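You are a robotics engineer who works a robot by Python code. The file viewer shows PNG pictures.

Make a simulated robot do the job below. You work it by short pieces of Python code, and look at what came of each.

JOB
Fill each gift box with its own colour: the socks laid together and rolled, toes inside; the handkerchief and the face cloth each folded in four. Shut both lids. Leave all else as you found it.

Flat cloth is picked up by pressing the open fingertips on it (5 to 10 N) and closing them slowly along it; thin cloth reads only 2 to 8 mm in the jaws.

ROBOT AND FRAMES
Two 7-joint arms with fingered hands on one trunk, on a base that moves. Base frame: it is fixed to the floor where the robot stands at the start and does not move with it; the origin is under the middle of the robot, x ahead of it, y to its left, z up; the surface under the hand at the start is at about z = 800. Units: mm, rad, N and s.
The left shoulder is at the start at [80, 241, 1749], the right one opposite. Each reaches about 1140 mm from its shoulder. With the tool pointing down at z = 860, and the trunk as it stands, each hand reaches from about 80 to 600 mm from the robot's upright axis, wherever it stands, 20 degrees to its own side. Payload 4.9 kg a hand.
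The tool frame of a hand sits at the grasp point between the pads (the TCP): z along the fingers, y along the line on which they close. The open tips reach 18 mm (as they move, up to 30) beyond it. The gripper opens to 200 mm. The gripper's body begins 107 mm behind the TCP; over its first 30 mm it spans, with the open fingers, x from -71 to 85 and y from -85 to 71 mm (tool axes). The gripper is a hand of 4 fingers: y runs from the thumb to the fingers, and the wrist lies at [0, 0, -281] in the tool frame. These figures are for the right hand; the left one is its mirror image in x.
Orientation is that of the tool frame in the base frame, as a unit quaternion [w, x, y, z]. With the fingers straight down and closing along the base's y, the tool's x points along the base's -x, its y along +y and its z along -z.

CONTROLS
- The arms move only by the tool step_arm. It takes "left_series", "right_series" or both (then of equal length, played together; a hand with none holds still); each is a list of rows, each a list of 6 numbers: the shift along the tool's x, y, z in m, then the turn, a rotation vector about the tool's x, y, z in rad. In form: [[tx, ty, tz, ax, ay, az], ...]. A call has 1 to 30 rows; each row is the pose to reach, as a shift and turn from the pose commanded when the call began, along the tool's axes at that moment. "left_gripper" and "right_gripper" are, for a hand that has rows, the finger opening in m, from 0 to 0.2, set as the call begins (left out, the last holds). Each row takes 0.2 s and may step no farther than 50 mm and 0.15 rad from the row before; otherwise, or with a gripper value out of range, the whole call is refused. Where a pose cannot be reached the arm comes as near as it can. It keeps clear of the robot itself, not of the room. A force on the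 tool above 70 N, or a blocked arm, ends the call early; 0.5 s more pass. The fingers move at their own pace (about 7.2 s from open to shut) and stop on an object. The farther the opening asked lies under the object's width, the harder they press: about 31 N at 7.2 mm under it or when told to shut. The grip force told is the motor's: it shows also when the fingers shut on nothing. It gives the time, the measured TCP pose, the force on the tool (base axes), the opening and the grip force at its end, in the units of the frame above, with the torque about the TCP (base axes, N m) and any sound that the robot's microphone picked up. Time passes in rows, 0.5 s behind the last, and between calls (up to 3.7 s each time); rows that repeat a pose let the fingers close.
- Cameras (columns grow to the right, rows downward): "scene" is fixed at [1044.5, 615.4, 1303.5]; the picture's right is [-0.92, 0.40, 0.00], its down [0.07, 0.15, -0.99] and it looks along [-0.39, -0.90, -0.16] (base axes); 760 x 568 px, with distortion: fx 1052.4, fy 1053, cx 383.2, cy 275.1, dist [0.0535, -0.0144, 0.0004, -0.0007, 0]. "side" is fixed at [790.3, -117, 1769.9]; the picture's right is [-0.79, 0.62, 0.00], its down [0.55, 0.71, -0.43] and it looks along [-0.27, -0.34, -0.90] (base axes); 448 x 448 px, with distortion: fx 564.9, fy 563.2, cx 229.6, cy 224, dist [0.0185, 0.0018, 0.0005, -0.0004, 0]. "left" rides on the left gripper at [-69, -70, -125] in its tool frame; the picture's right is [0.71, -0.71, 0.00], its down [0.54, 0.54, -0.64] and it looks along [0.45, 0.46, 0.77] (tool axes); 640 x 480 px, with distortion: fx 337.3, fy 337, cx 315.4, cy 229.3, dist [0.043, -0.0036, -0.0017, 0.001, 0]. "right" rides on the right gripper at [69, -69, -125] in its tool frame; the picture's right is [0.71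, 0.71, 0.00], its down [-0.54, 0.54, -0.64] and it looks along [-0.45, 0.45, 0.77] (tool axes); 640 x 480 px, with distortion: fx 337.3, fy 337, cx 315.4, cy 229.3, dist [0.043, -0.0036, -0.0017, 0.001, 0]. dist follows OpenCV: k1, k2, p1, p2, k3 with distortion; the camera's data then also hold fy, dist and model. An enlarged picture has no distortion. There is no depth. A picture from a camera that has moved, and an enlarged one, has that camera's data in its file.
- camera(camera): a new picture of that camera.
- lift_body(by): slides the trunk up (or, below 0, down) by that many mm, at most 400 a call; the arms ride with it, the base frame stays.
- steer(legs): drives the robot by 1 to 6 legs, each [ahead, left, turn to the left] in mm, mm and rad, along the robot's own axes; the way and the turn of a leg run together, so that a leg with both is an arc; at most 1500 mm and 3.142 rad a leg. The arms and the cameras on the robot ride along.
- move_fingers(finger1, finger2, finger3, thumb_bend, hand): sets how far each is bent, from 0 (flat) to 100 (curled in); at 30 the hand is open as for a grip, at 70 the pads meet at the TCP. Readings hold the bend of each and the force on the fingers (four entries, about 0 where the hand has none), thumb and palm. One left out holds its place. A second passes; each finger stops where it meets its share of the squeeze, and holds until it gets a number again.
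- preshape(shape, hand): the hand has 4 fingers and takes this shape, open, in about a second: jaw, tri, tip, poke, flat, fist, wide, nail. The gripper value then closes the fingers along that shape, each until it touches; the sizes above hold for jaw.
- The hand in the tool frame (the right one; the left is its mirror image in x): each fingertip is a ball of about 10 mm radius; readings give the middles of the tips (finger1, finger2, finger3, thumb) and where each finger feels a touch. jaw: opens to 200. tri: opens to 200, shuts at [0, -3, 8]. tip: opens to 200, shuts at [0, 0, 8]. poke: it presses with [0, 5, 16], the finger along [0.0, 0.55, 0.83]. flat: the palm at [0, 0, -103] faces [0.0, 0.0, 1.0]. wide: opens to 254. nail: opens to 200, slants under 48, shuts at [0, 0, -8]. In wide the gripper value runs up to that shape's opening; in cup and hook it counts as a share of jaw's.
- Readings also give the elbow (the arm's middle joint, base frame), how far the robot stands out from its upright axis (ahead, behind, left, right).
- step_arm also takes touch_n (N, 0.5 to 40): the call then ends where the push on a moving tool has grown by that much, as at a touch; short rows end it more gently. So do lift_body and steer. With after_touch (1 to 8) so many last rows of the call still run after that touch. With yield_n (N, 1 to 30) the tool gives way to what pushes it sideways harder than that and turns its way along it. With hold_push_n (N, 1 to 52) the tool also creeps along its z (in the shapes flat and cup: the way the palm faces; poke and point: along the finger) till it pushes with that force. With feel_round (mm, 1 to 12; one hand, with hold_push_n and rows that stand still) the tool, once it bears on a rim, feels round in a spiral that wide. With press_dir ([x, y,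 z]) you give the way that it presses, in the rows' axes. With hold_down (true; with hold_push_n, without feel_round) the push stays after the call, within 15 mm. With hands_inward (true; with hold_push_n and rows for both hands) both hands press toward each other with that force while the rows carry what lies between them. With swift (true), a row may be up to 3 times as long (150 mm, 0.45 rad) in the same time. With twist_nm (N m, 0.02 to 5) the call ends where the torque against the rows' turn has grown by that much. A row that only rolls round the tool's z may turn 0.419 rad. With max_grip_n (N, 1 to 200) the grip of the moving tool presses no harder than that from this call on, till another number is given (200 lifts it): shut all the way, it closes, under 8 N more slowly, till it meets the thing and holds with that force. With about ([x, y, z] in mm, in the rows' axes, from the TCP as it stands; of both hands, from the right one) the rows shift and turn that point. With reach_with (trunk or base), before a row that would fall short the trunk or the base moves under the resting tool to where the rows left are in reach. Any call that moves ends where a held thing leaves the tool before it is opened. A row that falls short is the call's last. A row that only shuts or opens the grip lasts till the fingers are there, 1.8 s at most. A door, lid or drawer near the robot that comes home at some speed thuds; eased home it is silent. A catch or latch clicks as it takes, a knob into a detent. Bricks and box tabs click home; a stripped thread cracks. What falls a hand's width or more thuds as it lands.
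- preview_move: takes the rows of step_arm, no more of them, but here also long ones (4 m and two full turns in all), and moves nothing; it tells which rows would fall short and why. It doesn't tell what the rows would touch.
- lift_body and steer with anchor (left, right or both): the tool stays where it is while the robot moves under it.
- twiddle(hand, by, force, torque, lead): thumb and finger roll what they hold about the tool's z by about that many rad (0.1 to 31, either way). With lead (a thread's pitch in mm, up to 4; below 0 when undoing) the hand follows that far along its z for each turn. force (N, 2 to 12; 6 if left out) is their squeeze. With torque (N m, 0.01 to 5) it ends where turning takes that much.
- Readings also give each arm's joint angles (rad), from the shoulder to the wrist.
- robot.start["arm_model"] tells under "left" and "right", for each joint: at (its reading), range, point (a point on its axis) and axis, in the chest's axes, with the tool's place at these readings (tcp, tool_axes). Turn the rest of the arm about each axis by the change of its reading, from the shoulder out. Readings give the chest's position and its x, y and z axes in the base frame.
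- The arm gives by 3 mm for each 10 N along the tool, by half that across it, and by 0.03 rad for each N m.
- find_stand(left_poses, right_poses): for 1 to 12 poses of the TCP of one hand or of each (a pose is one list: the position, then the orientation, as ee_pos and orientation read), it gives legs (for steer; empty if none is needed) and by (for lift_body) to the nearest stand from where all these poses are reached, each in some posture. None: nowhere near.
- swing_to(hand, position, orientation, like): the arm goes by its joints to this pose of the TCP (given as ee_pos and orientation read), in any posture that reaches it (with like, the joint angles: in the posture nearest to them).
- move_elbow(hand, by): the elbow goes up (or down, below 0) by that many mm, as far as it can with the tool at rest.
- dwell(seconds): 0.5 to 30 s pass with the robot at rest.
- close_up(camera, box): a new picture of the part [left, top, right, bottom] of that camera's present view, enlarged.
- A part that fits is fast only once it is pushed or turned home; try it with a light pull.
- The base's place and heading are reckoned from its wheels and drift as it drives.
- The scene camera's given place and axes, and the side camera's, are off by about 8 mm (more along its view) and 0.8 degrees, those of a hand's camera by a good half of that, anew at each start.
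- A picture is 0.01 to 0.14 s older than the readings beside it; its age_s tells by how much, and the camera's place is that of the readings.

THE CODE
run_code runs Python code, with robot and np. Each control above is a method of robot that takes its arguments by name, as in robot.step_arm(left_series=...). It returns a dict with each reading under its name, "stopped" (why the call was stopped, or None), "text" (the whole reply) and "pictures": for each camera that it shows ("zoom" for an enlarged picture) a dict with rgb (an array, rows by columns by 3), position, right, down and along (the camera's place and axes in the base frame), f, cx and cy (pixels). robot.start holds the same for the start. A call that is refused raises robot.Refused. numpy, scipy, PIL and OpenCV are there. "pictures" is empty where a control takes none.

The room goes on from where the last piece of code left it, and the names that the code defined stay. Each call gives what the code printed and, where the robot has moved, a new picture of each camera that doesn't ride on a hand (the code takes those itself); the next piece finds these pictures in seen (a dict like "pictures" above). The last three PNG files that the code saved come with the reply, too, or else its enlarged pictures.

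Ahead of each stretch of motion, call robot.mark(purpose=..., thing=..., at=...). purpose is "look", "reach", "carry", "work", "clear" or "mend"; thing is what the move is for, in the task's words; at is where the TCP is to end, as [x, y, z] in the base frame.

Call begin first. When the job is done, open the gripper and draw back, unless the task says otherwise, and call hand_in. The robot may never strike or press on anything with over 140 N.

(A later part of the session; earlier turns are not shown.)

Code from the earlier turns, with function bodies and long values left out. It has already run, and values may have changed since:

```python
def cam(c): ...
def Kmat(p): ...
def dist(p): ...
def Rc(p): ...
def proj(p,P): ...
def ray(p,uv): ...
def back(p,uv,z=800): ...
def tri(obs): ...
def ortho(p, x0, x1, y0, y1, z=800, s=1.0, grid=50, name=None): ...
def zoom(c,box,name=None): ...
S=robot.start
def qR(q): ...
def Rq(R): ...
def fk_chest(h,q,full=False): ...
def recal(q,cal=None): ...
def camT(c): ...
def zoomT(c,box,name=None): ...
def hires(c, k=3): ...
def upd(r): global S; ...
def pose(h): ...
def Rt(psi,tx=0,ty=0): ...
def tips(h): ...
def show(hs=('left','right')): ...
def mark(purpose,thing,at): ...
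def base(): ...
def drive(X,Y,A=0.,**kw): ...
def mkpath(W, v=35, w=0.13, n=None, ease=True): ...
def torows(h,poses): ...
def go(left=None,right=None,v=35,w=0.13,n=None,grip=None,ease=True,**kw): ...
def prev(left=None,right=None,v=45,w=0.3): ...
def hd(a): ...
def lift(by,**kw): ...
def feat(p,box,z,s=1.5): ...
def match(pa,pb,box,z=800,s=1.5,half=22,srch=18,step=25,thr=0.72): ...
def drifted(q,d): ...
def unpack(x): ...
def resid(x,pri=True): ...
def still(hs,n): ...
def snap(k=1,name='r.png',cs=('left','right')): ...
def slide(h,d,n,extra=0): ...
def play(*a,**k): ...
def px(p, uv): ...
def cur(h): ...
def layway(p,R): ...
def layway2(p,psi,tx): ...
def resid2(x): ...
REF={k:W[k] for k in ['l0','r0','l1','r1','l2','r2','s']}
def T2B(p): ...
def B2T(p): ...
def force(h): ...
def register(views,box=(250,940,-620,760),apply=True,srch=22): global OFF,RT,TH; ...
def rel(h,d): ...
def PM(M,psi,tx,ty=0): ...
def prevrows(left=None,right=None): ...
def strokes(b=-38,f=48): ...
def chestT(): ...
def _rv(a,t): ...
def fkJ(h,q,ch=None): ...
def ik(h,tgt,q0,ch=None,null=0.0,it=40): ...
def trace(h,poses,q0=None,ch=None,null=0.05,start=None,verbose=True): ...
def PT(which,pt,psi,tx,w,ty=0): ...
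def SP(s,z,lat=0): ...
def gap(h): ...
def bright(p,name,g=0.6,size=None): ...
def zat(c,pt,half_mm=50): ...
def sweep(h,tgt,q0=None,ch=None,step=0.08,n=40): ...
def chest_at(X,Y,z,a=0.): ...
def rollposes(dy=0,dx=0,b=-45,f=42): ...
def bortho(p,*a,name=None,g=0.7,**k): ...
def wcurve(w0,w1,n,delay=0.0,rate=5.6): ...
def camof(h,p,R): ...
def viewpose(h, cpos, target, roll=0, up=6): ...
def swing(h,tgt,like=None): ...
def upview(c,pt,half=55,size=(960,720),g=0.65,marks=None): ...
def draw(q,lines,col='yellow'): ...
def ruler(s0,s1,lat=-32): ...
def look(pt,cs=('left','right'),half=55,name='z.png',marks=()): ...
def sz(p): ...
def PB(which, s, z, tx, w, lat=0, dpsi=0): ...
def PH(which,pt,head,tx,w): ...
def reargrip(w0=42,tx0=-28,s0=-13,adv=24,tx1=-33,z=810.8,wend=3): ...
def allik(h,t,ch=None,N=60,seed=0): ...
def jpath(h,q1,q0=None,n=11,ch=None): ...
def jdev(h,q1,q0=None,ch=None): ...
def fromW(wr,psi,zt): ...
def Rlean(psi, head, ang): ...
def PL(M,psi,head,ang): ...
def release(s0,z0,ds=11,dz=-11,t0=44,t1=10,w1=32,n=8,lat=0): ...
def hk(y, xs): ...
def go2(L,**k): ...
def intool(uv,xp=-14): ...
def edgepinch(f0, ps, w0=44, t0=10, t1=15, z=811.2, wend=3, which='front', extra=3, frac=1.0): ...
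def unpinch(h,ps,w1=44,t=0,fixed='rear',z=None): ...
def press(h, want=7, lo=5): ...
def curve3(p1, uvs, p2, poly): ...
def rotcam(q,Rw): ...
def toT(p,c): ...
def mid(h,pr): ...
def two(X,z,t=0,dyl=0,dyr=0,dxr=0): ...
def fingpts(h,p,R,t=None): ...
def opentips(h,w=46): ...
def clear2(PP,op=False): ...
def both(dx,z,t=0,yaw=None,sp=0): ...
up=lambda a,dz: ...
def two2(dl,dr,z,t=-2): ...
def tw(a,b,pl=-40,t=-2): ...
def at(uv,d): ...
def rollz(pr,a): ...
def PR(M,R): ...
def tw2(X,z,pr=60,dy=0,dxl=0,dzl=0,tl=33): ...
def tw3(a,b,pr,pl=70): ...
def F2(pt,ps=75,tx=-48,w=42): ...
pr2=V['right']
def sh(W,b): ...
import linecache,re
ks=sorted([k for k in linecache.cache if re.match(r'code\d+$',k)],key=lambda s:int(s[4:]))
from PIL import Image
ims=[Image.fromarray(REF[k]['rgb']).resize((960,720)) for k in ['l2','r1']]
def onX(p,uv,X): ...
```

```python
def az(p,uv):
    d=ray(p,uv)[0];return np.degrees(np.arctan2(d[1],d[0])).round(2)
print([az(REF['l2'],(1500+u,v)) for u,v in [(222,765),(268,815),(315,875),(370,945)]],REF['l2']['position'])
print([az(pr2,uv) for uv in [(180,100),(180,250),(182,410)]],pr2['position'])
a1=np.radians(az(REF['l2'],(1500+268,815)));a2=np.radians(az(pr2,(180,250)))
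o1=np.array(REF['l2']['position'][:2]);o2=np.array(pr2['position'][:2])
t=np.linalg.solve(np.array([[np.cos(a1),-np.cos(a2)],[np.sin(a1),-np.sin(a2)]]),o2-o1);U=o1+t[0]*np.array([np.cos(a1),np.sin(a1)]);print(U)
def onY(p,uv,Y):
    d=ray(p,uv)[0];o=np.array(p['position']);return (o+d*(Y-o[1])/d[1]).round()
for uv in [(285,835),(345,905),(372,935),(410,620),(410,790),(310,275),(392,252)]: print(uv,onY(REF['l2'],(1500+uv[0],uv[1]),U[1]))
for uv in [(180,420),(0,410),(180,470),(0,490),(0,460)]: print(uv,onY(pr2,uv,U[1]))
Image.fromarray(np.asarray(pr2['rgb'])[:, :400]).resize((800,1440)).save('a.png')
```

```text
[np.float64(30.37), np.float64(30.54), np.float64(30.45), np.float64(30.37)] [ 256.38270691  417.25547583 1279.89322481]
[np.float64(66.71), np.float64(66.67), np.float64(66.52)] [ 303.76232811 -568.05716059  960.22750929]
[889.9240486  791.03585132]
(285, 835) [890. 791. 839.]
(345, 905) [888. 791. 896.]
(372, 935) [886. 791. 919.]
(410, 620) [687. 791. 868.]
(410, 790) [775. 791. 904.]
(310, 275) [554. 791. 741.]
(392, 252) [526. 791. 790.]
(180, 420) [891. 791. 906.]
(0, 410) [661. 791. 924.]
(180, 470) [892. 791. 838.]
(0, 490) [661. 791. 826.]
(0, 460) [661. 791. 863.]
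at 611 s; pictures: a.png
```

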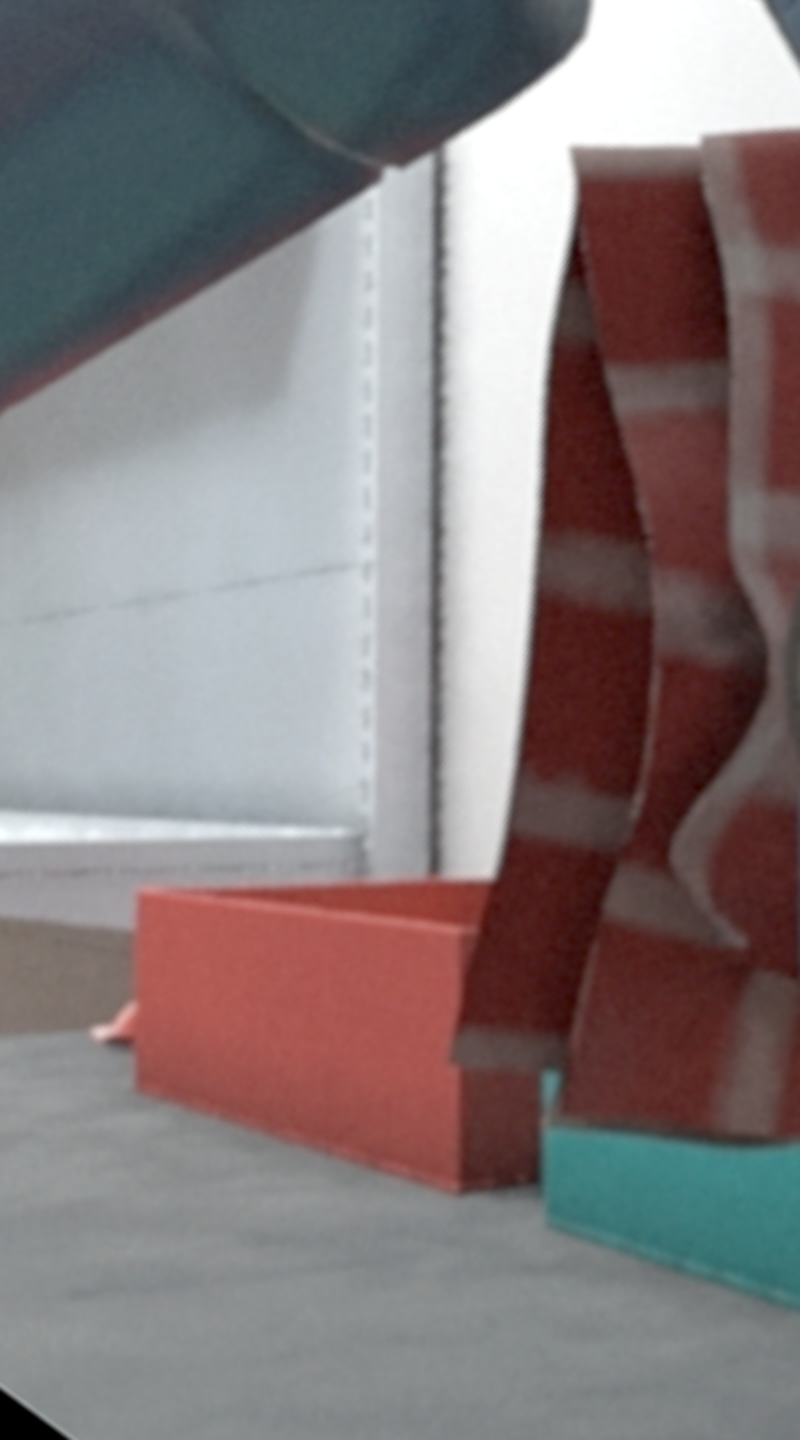

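```python
W=[PM((672,570,1000),-85,0),PM((672,665,925),-70,0)]
r=prev(W);trace('left',W)
mark('reach','red face cloth',W[-1][0])
r=go(left=W,v=30,grip={'left':46},max_grip_n=14)
show(['left']);print(S['left_shape'],S['left_bend'])
P=snap(3)
a=bortho(P['left'],640,940,490,790,z=805,s=3,grid=20,name='b.png')
```

```text
every row is in reach
left fingertips at the last pose, as now bent (base frame): [[820.0, 349.0, 926.0], [877.0, 315.0, 926.0], [941.0, 342.0, 926.0], [881.0, 387.0, 926.0]]
0 [ 1.05  1.54 -1.97  1.59  1.53 -1.17 -0.93] mg 0.60 j3 e 0.000 el [ 326.  733. 1451.]
1 [ 1.11  1.4  -1.97  1.35  1.47 -1.15 -0.92] mg 0.60 j3 e 0.000 el [ 302.  738. 1386.]
t 613.4 stopped None
left [670.9 665.6 933.5] psi -69.9 z [ 0.  0. -1.] F [ 0.7 -0.4  1. ] w 45.4 gf 0.0 ff [0.0, 0.0, 0.0, 0.0, 0.0, 0.0]
   tips [[-146.0, 0.7, -13.8], [-0.2, 33.4, 8.5], [146.0, 0.1, -12.7], [-0.2, -32.7, 8.8]] q [1.077, 1.489, -2.091, 1.367, 1.592, -1.042, -0.913] el [ 314.  733. 1423.]
tip [0.0, 61.0, 0.0, 61.0]
at 613 s; pictures: scene, side, r.png, b.png
```

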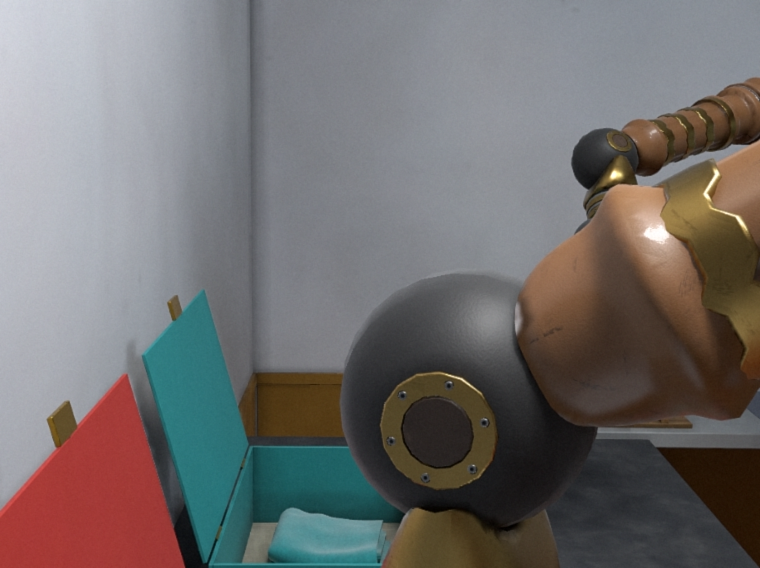

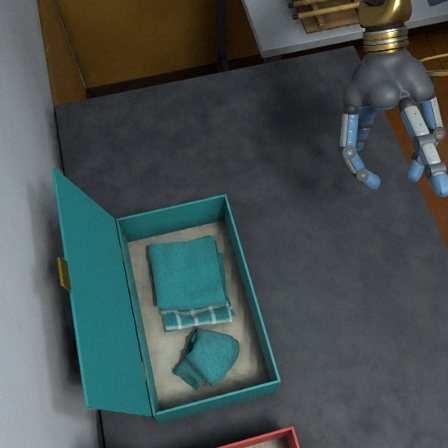

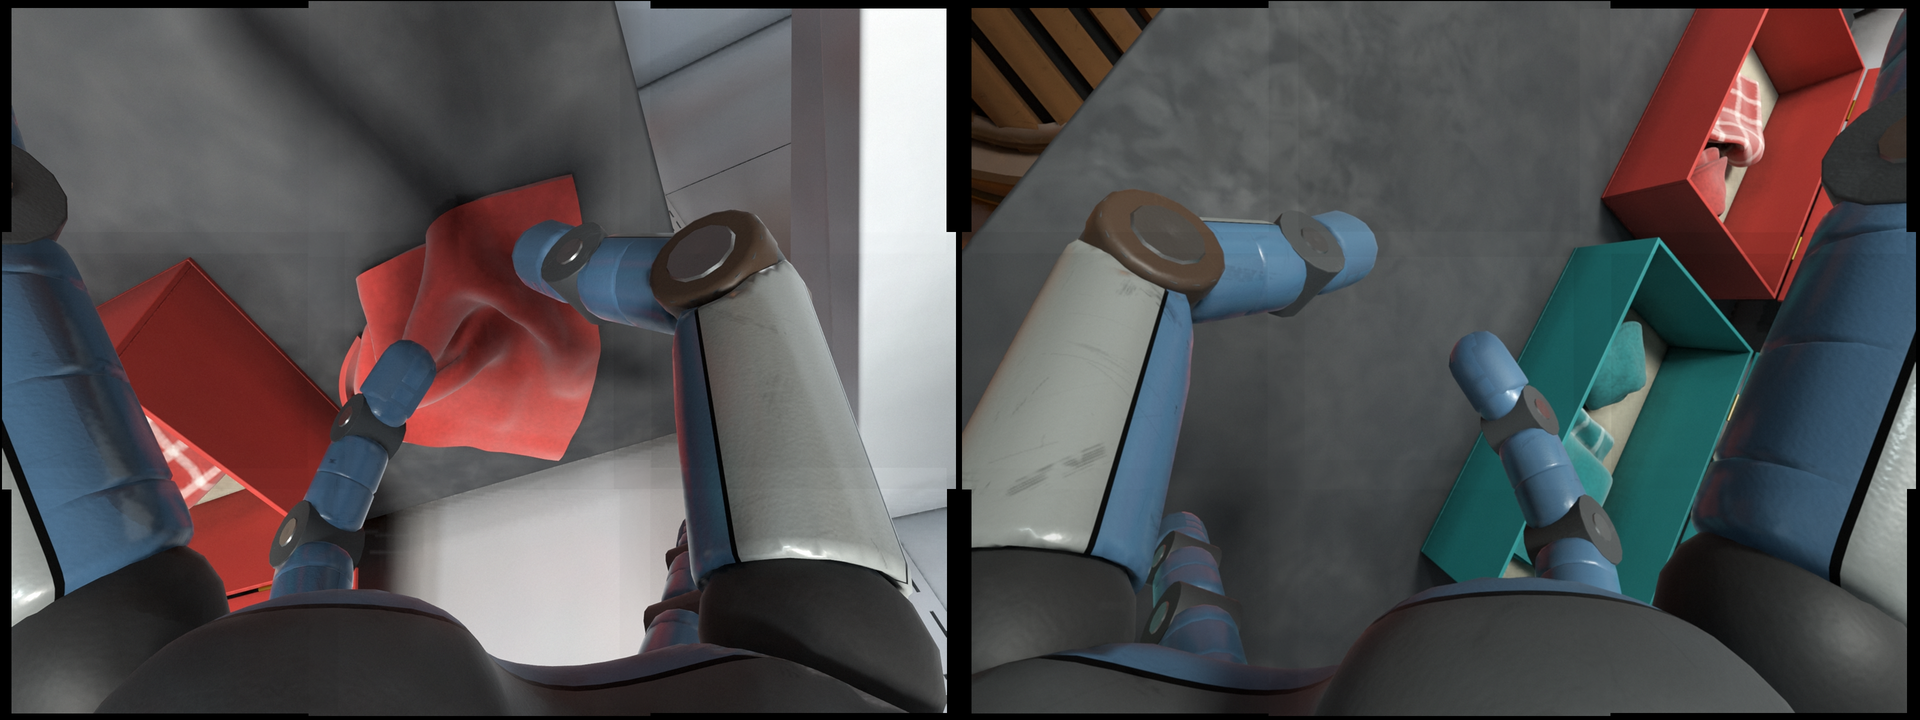

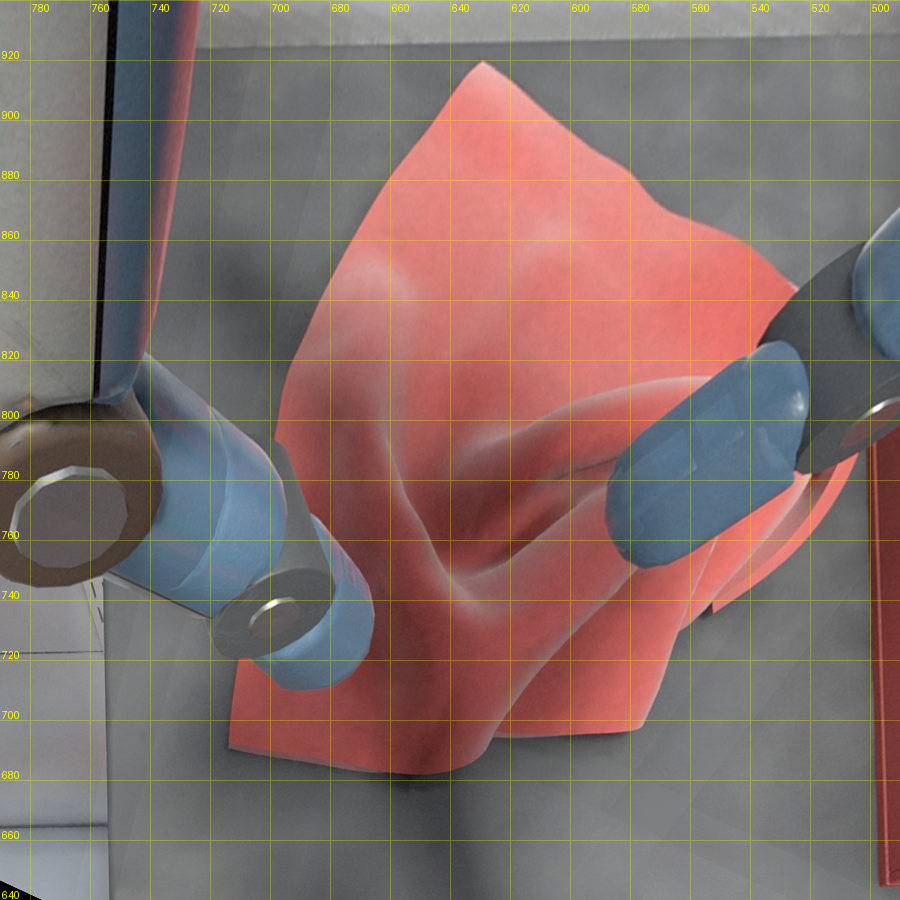

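```python
def plane(p,uvs):
    # line along X: give (Y-Y0)/(z-z0)
    o=np.array(p['position']);return o,[ (lambda d:d[1]/d[2])(ray(p,uv)[0]) for uv in uvs]
def inter(p1,u1,p2,u2):
    o1,s1=plane(p1,u1);o2,s2=plane(p2,u2);print(np.round(s1,3),np.round(s2,3))
    a,b=np.mean(s1),np.mean(s2);z=(o2[1]-o1[1]+a*o1[2]-b*o2[2])/(a-b);return round(o1[1]+a*(z-o1[2])),round(z)
print('board top edge',inter(P['left'],[(2*860,2*30),(2*860,2*200),(2*859,2*380)],REF['l2'],[(1500+372,935),(1500+410,800)]))
print('table edge',inter(P['left'],[(2*614,2*10),(2*665,2*190)],REF['l2'],[(1500+362,20),(1500+210,740)]))
for uv in [(860,15),(792,15),(792,190)]:
    d=ray(P['left'],(2*uv[0],2*uv[1]))[0];o=np.array(P['left']['position']);print(uv,(o+d*(791-o[1])/d[1]).round())
V=look((710,650,812),('left',),75,'a.png')
im=V['left']['rgb'].astype(float);g=im[...,0];lo,hi=np.percentile(g,2),np.percentile(g,99)
Image.fromarray(np.clip((im-lo*0.7)/(hi-lo*0.7)*255,0,255).astype(np.uint8)).save('a.png')
```

```text
[-0.53  -0.538 -0.55 ] [-1.036 -1.001]
board top edge (793, 911)
[-0.159 -0.173] [-0.686 -0.709]
table edge (756, 794)
(860, 15) [634. 791. 912.]
(792, 15) [640. 791. 876.]
(792, 190) [706. 791. 869.]
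at 613 s; pictures: a.png
```

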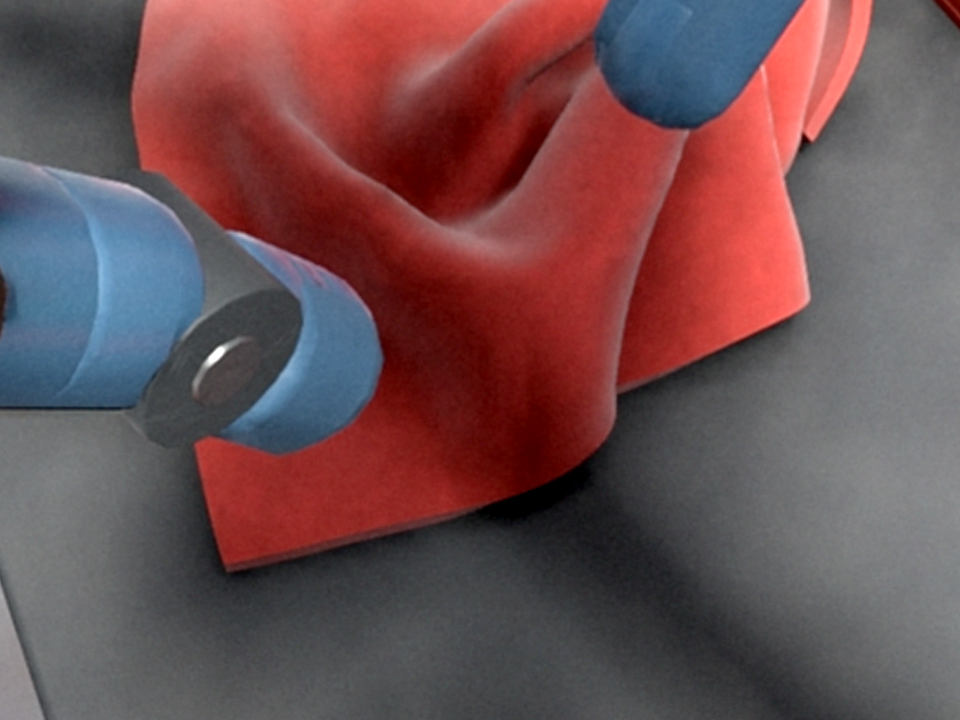

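```python
f0=np.array([701.,704.]);ps=-48
W=[PT('rear',(697,703,880),-63,-1,46),PT('rear',(*f0,840),-55,-2,46),PT('rear',(*f0,820),-50,-2,46),PT('rear',(*f0,809.5),ps,-2,46)]
PP=mkpath({'left':W},16,0.09)
for p,R in PP['left']:
    q=fingpts('left',p,R);hi=q[q[:,2]>845];print(round(p[2]),round(q[:,1].max()),round(hi[:,1].max()),end=' | ')
r=prev(W)
mark('reach','red face cloth',W[-1][0])
r=play(PP)
print(force('left'),press('left'),tips('left').round(1))
V=look((715,675,812),('left',),70,'a.png')
```

```text
928 732 732 | 917 734 734 | 906 736 736 | 894 737 737 | 879 745 745 | 864 753 753 | 849 761 761 | 833 770 770 | 823 775 771 | 819 778 771 | every row is in reach
left fingertips at the last pose, as now bent (base frame): [[793.0, 293.0, 832.0], [942.0, 308.0, 812.0], [1069.0, 386.0, 833.0], [921.0, 370.0, 810.0]]
!! off left 3.2
[-2.13495352  1.90839552  5.1       ] 5.099999999999999 [[613.9 582.9 835. ]
 [744.4 656.2 813.9]
 [829.8 779.5 834.1]
 [700.3 704.3 811.9]]
at 616 s; pictures: scene, side, a.png
```

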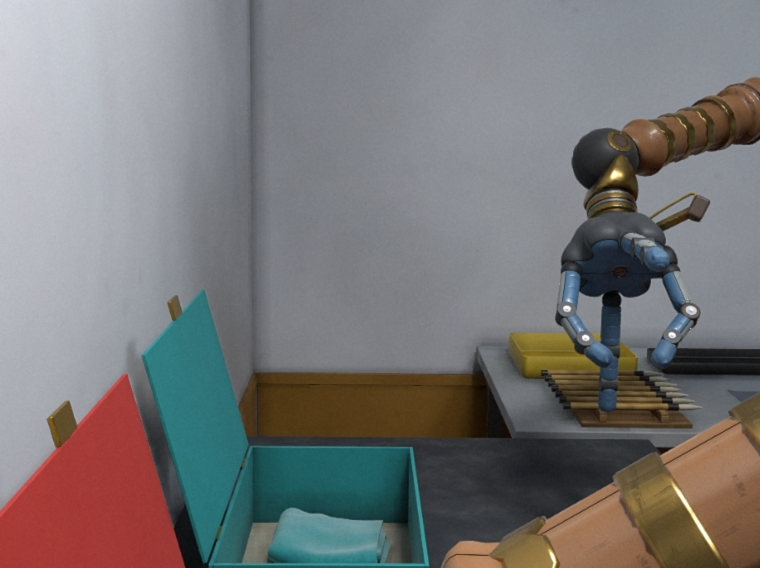

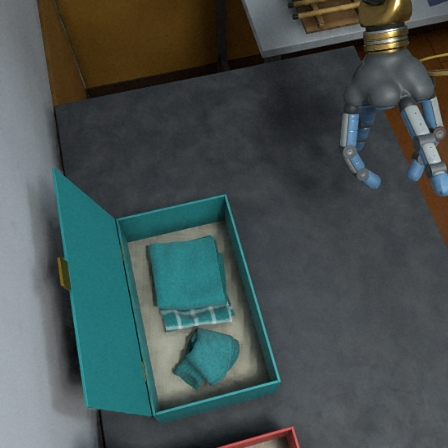

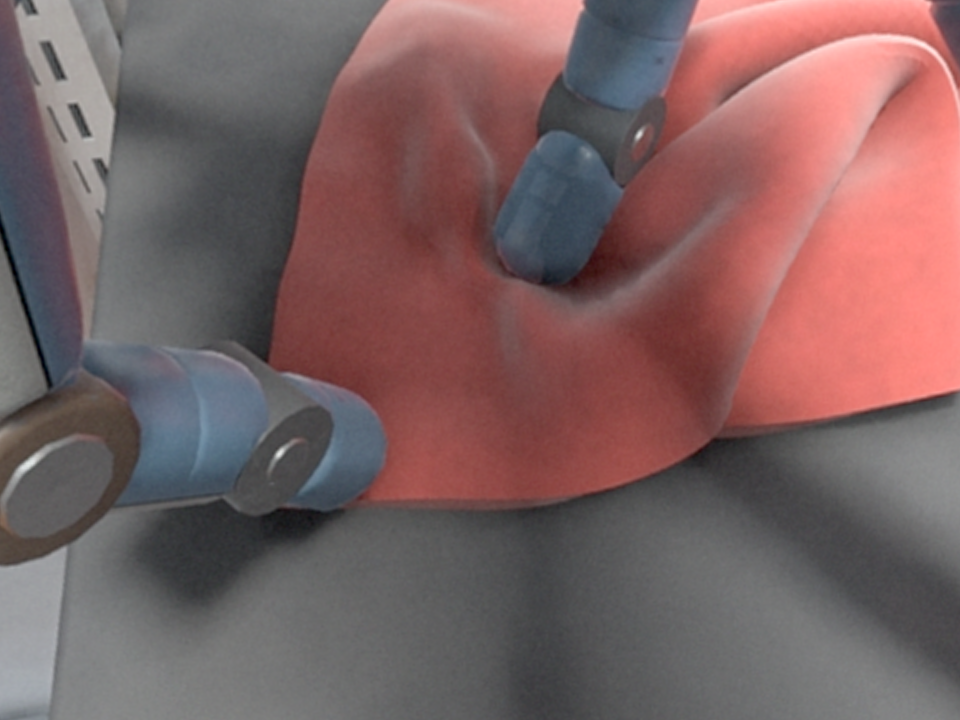

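```python
ep=edgepinch(f0,ps,w0=46,t0=-2,t1=-2,z=809.3,which='rear')
mark('work','red face cloth',ep[-1][0])
r=play({'left':ep},grip={'left':0},hold_push_n=8)
show(['left']);print(gap('left'),tips('left').round(1))
V=look((730,665,815),('left',),70,'a.png')
```

```text
t 618.5 stopped None
left [737.8 664.7 821.9] psi -47.8 z [ 0.02 -0.02 -1.  ] F [-1.3  2.   7.6] w 0.0 gf 14.2 ff [0.1, 0.1, 0.1, 0.0, 0.0, 0.0]
   tips [[-135.9, 0.3, -5.4], [-0.1, 4.3, 8.8], [135.6, 0.6, -4.7], [0.0, -14.1, 8.1]] q [0.85, 1.248, -2.039, 0.838, 1.658, -0.986, -0.798] el [ 375.  649. 1321.]
18.4 [[637.2 573.3 827.2]
 [740.8 661.2 813.2]
 [838.5 755.4 826.7]
 [728.5 674.9 813.3]]
at 618 s; pictures: scene, side, a.png
```

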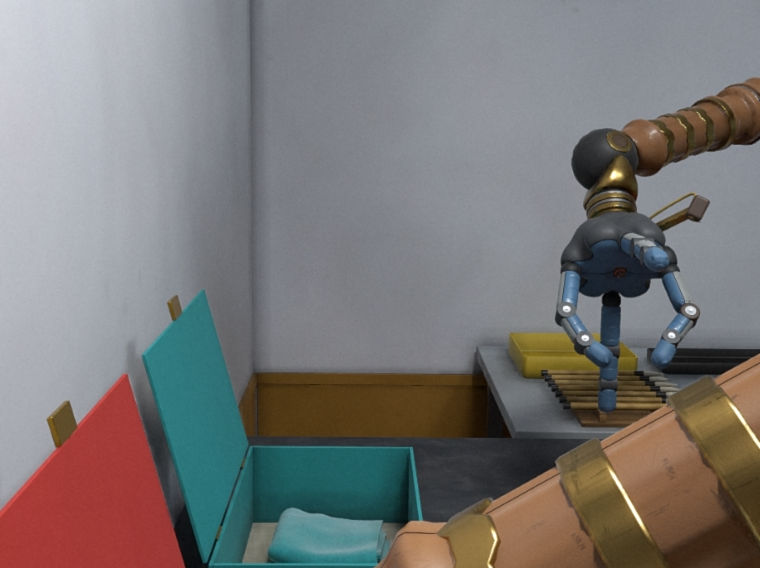

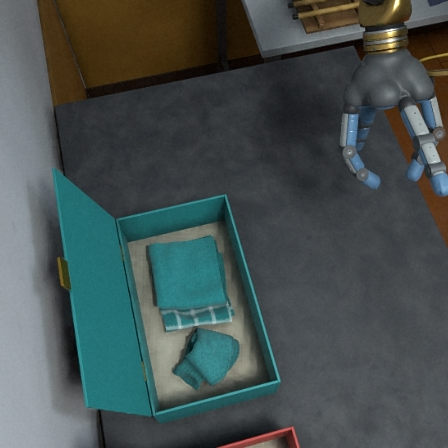

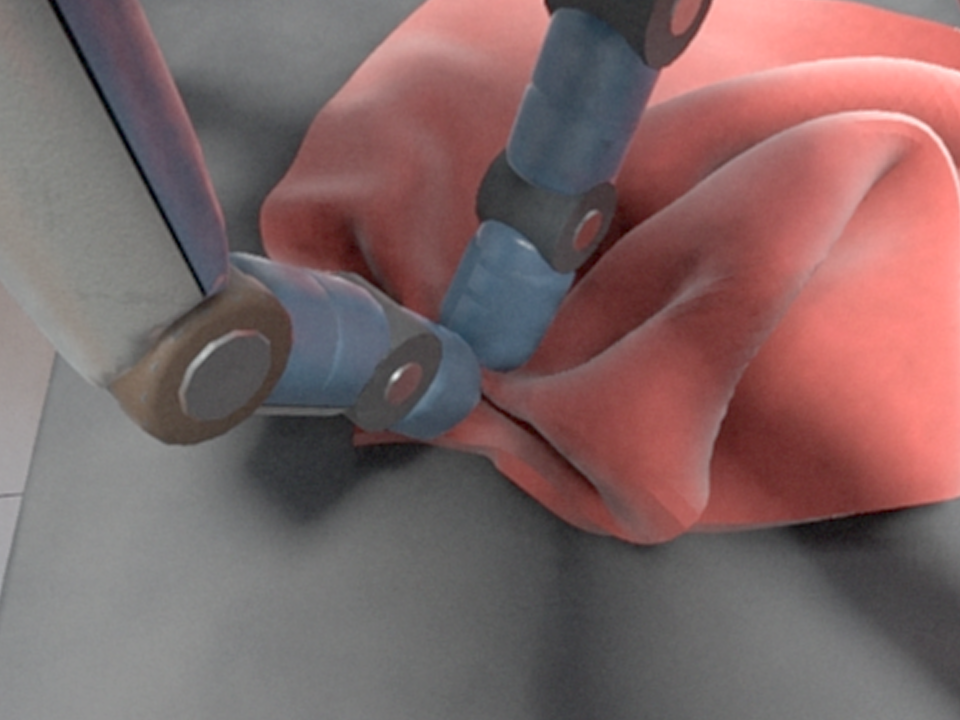

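```python
c=tips('left')[[1,3]].mean(0)
W=[PM(c+[-2,-2,18],ps-2,0),PM(c+[-22,-12,65],-60,0)]
r=go(W,v=18)
show(['left']);print(gap('left'))
V=look(pose('left')[0]-[0,0,25],('left',),80,'a.png')
```

```text
t 620.7 stopped None
left [711.1 654.6 884.7] psi -59.9 z [-0. -0. -1.] F [ 1.2  2.2 -0.1] w 0.0 gf 14.2 ff [0.0, 0.0, 0.0, 0.0, 0.1, 0.0]
   tips [[-115.4, 0.5, 6.2], [-0.3, 2.5, 8.9], [115.3, -0.3, 5.8], [-0.6, -12.4, 8.4]] q [0.956, 1.386, -2.077, 1.141, 1.607, -1.035, -0.819] el [ 352.  695. 1378.]
14.9
at 621 s; pictures: scene, side, a.png
```

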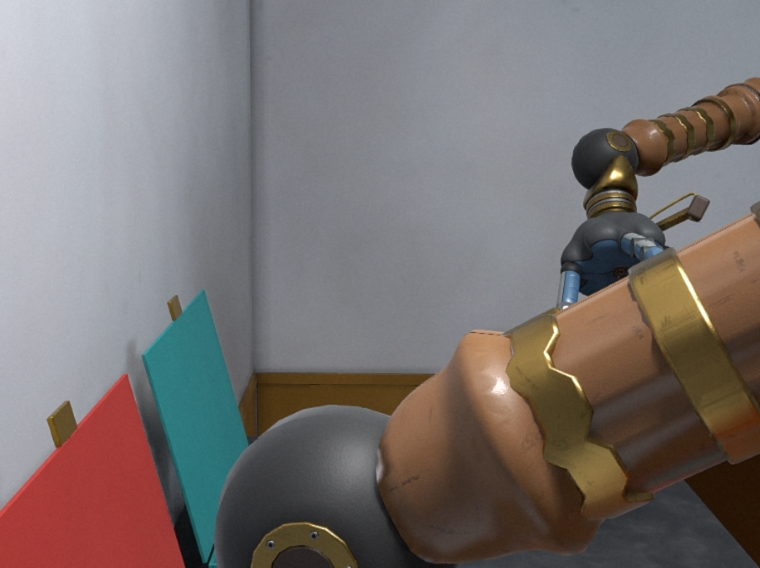

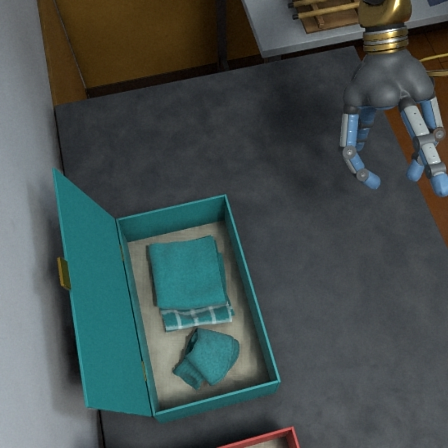

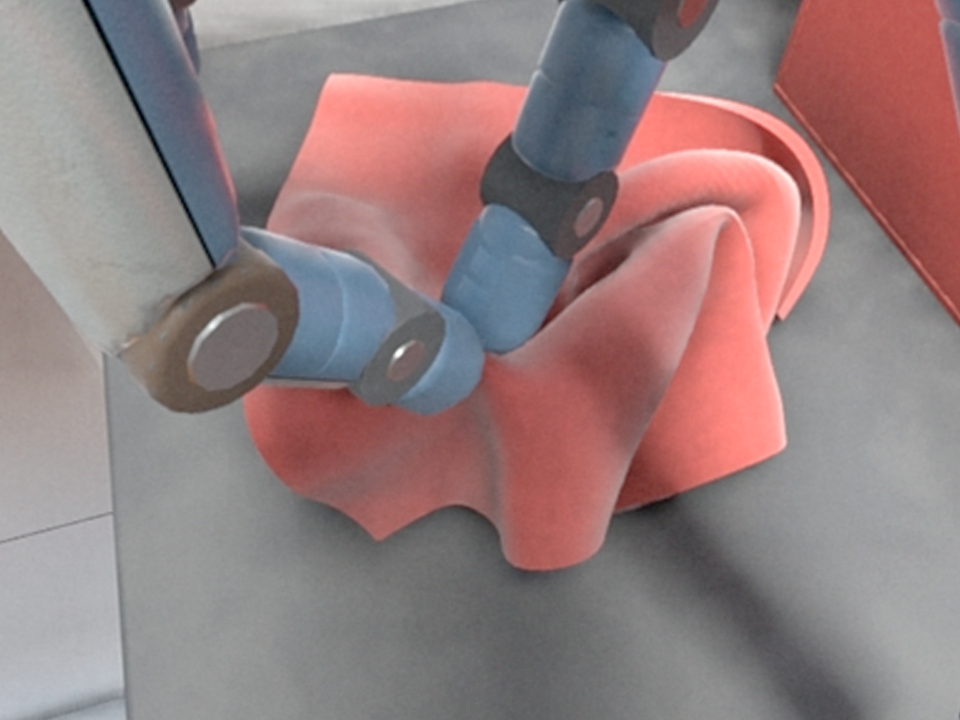

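```python
Pn=snap(3)
a=bortho(Pn['left'],640,940,490,790,z=805,s=3,grid=20,name='b.png')
print(tri([(P['left'],(2*560,2*460)),(V['left'],(330,74))]))
```

```text
(array([725.1, 675.4, 940. ]), array([8.6, 8.6]))
at 621 s; pictures: r.png, b.png
```

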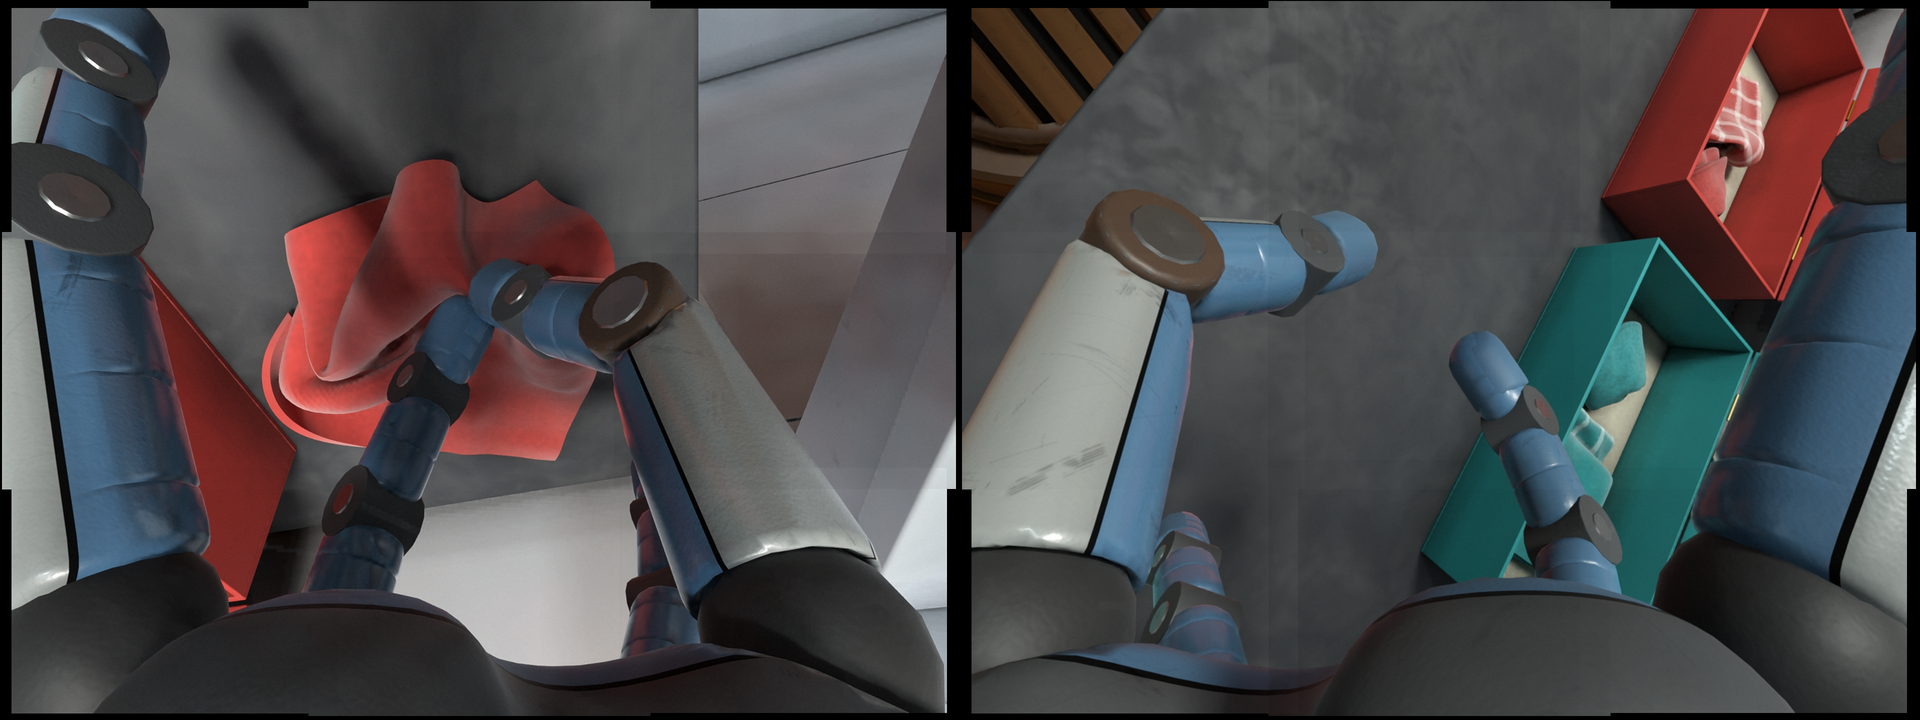

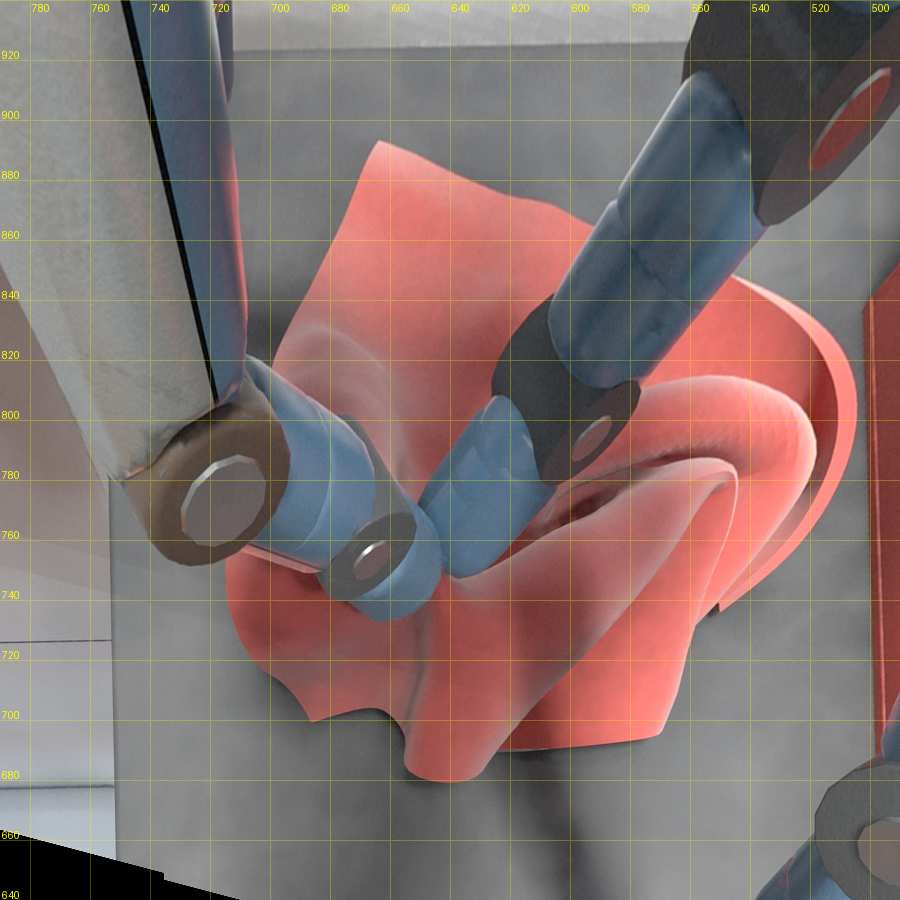

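```python
c=tips('left')[[1,3]].mean(0)
V=look(c-[0,0,8],('left',),25,'a.png')
im=V['left']['rgb'].astype(float)
Image.fromarray(np.clip((im/255)**0.8*290,0,255).astype(np.uint8)).save('a.png')
V2=look(c-[0,0,15],('right',),120,'b.png')
```

```text
at 621 s; pictures: a.png, b.png
```

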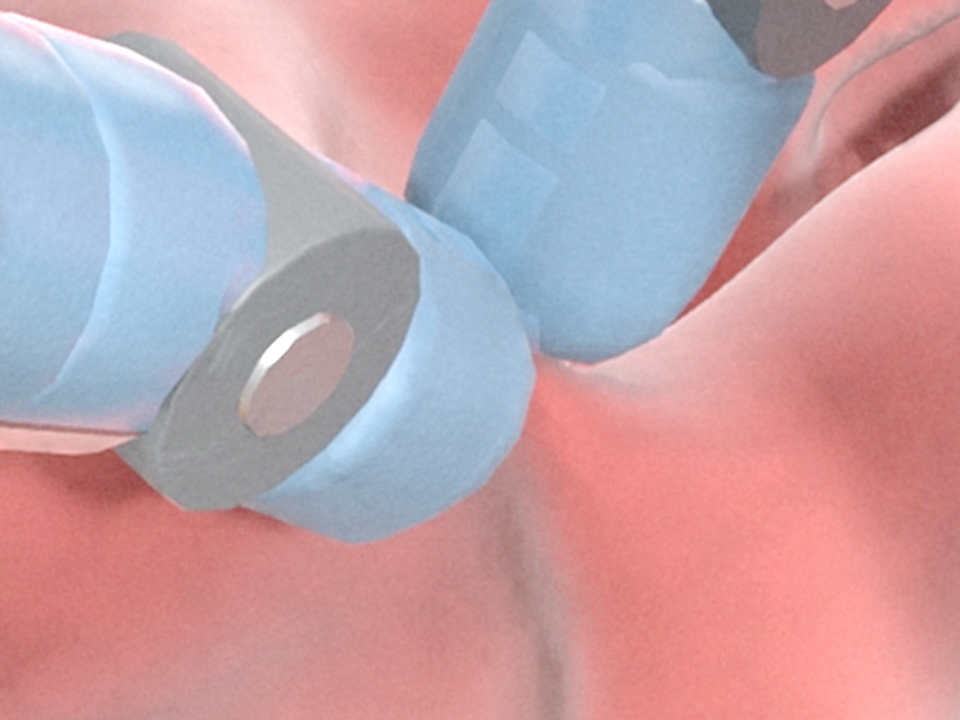

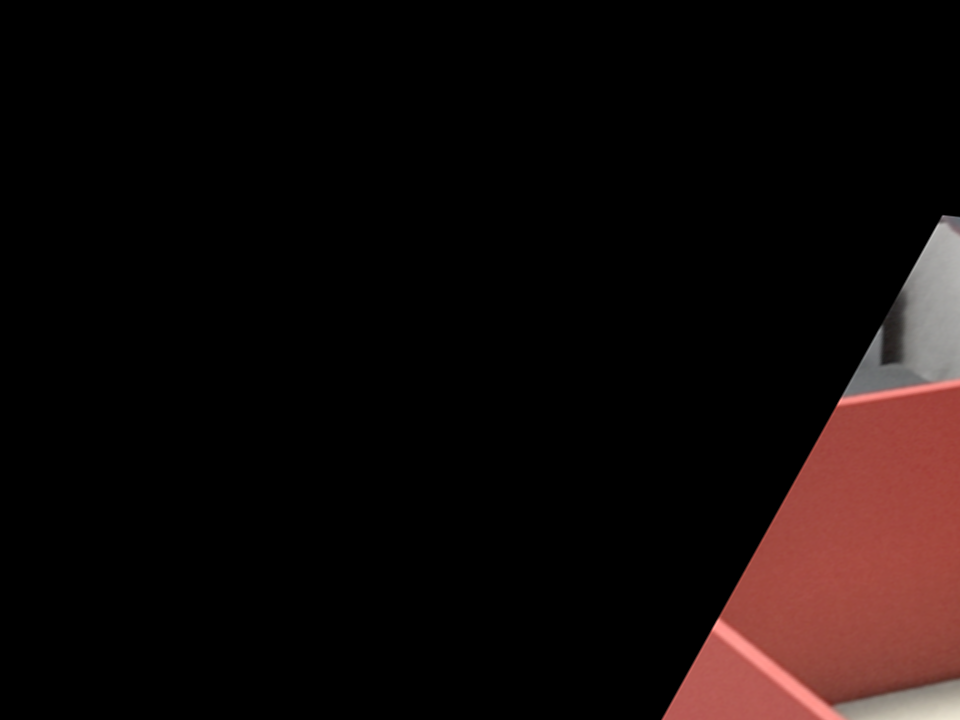

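```python
W=[PM((685,652,965),-62,0),PM((610,635,1075),-60,0),PM((510,560,1135),-48,0),PM((450,380,1150),-25,0),PM((440,160,1150),0,0)]
r=prev(W);o=trace('left',W)
PP=mkpath({'left':W},30,0.12);print(len(PP['left']));PP['right']=[cur('right')]*len(PP['left']);print(min(clear2(PP)))
mark('carry','red face cloth',W[-1][0])
r=play({'left':PP['left']})
show(['left']);print(gap('left'))
P=snap(1)
Z=look([440,160,1000],cs=('scene','right'),half=190,name='z.png')
```

```text
every row is in reach
left fingertips at the last pose, as now bent (base frame): [[418.0, -129.0, 1152.0], [467.0, -24.0, 1149.0], [510.0, 82.0, 1151.0], [452.0, -18.0, 1149.0]]
0 [ 1.08  1.48 -1.98  1.39  1.55 -1.15 -0.75] mg 0.59 j3 e 0.000 el [ 316.  737. 1422.]
1 [ 1.27  1.62 -1.87  1.76  1.56 -1.27 -0.57] mg 0.55 j2 e 0.000 el [ 241.  780. 1487.]
2 [ 1.41  1.68 -1.77  2.15  1.55 -1.35 -0.11] mg 0.42 j4 e 0.000 el [ 183.  798. 1517.]
3 [ 1.16  1.63 -1.72  2.42  1.5  -1.43  0.83] mg 0.14 j4 e 0.000 el [ 289.  757. 1500.]
4 [ 0.57  1.58 -1.68  2.31  1.5  -1.48  1.74] mg 0.25 j4 e 0.000 el [ 470.  572. 1477.]
28
98
!! off left 3.0
t 627.5 stopped None
left [ 437.7  162.  1158. ] psi -0.5 z [ 0. -0. -1.] F [-0.7  1.2 -0.4] w 0.0 gf 2.5 ff [0.1, 0.0, 0.0, 0.0, 0.0, 0.0]
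   tips [[-131.8, -0.5, -1.6], [0.0, 6.1, 8.1], [135.2, -0.4, -4.7], [0.2, -10.0, 8.5]] q [0.564, 1.78, -1.794, 2.339, 1.564, -1.264, 1.749] el [ 464.  559. 1564.]
16.1
at 628 s; pictures: scene, side, r.png, z.png
```

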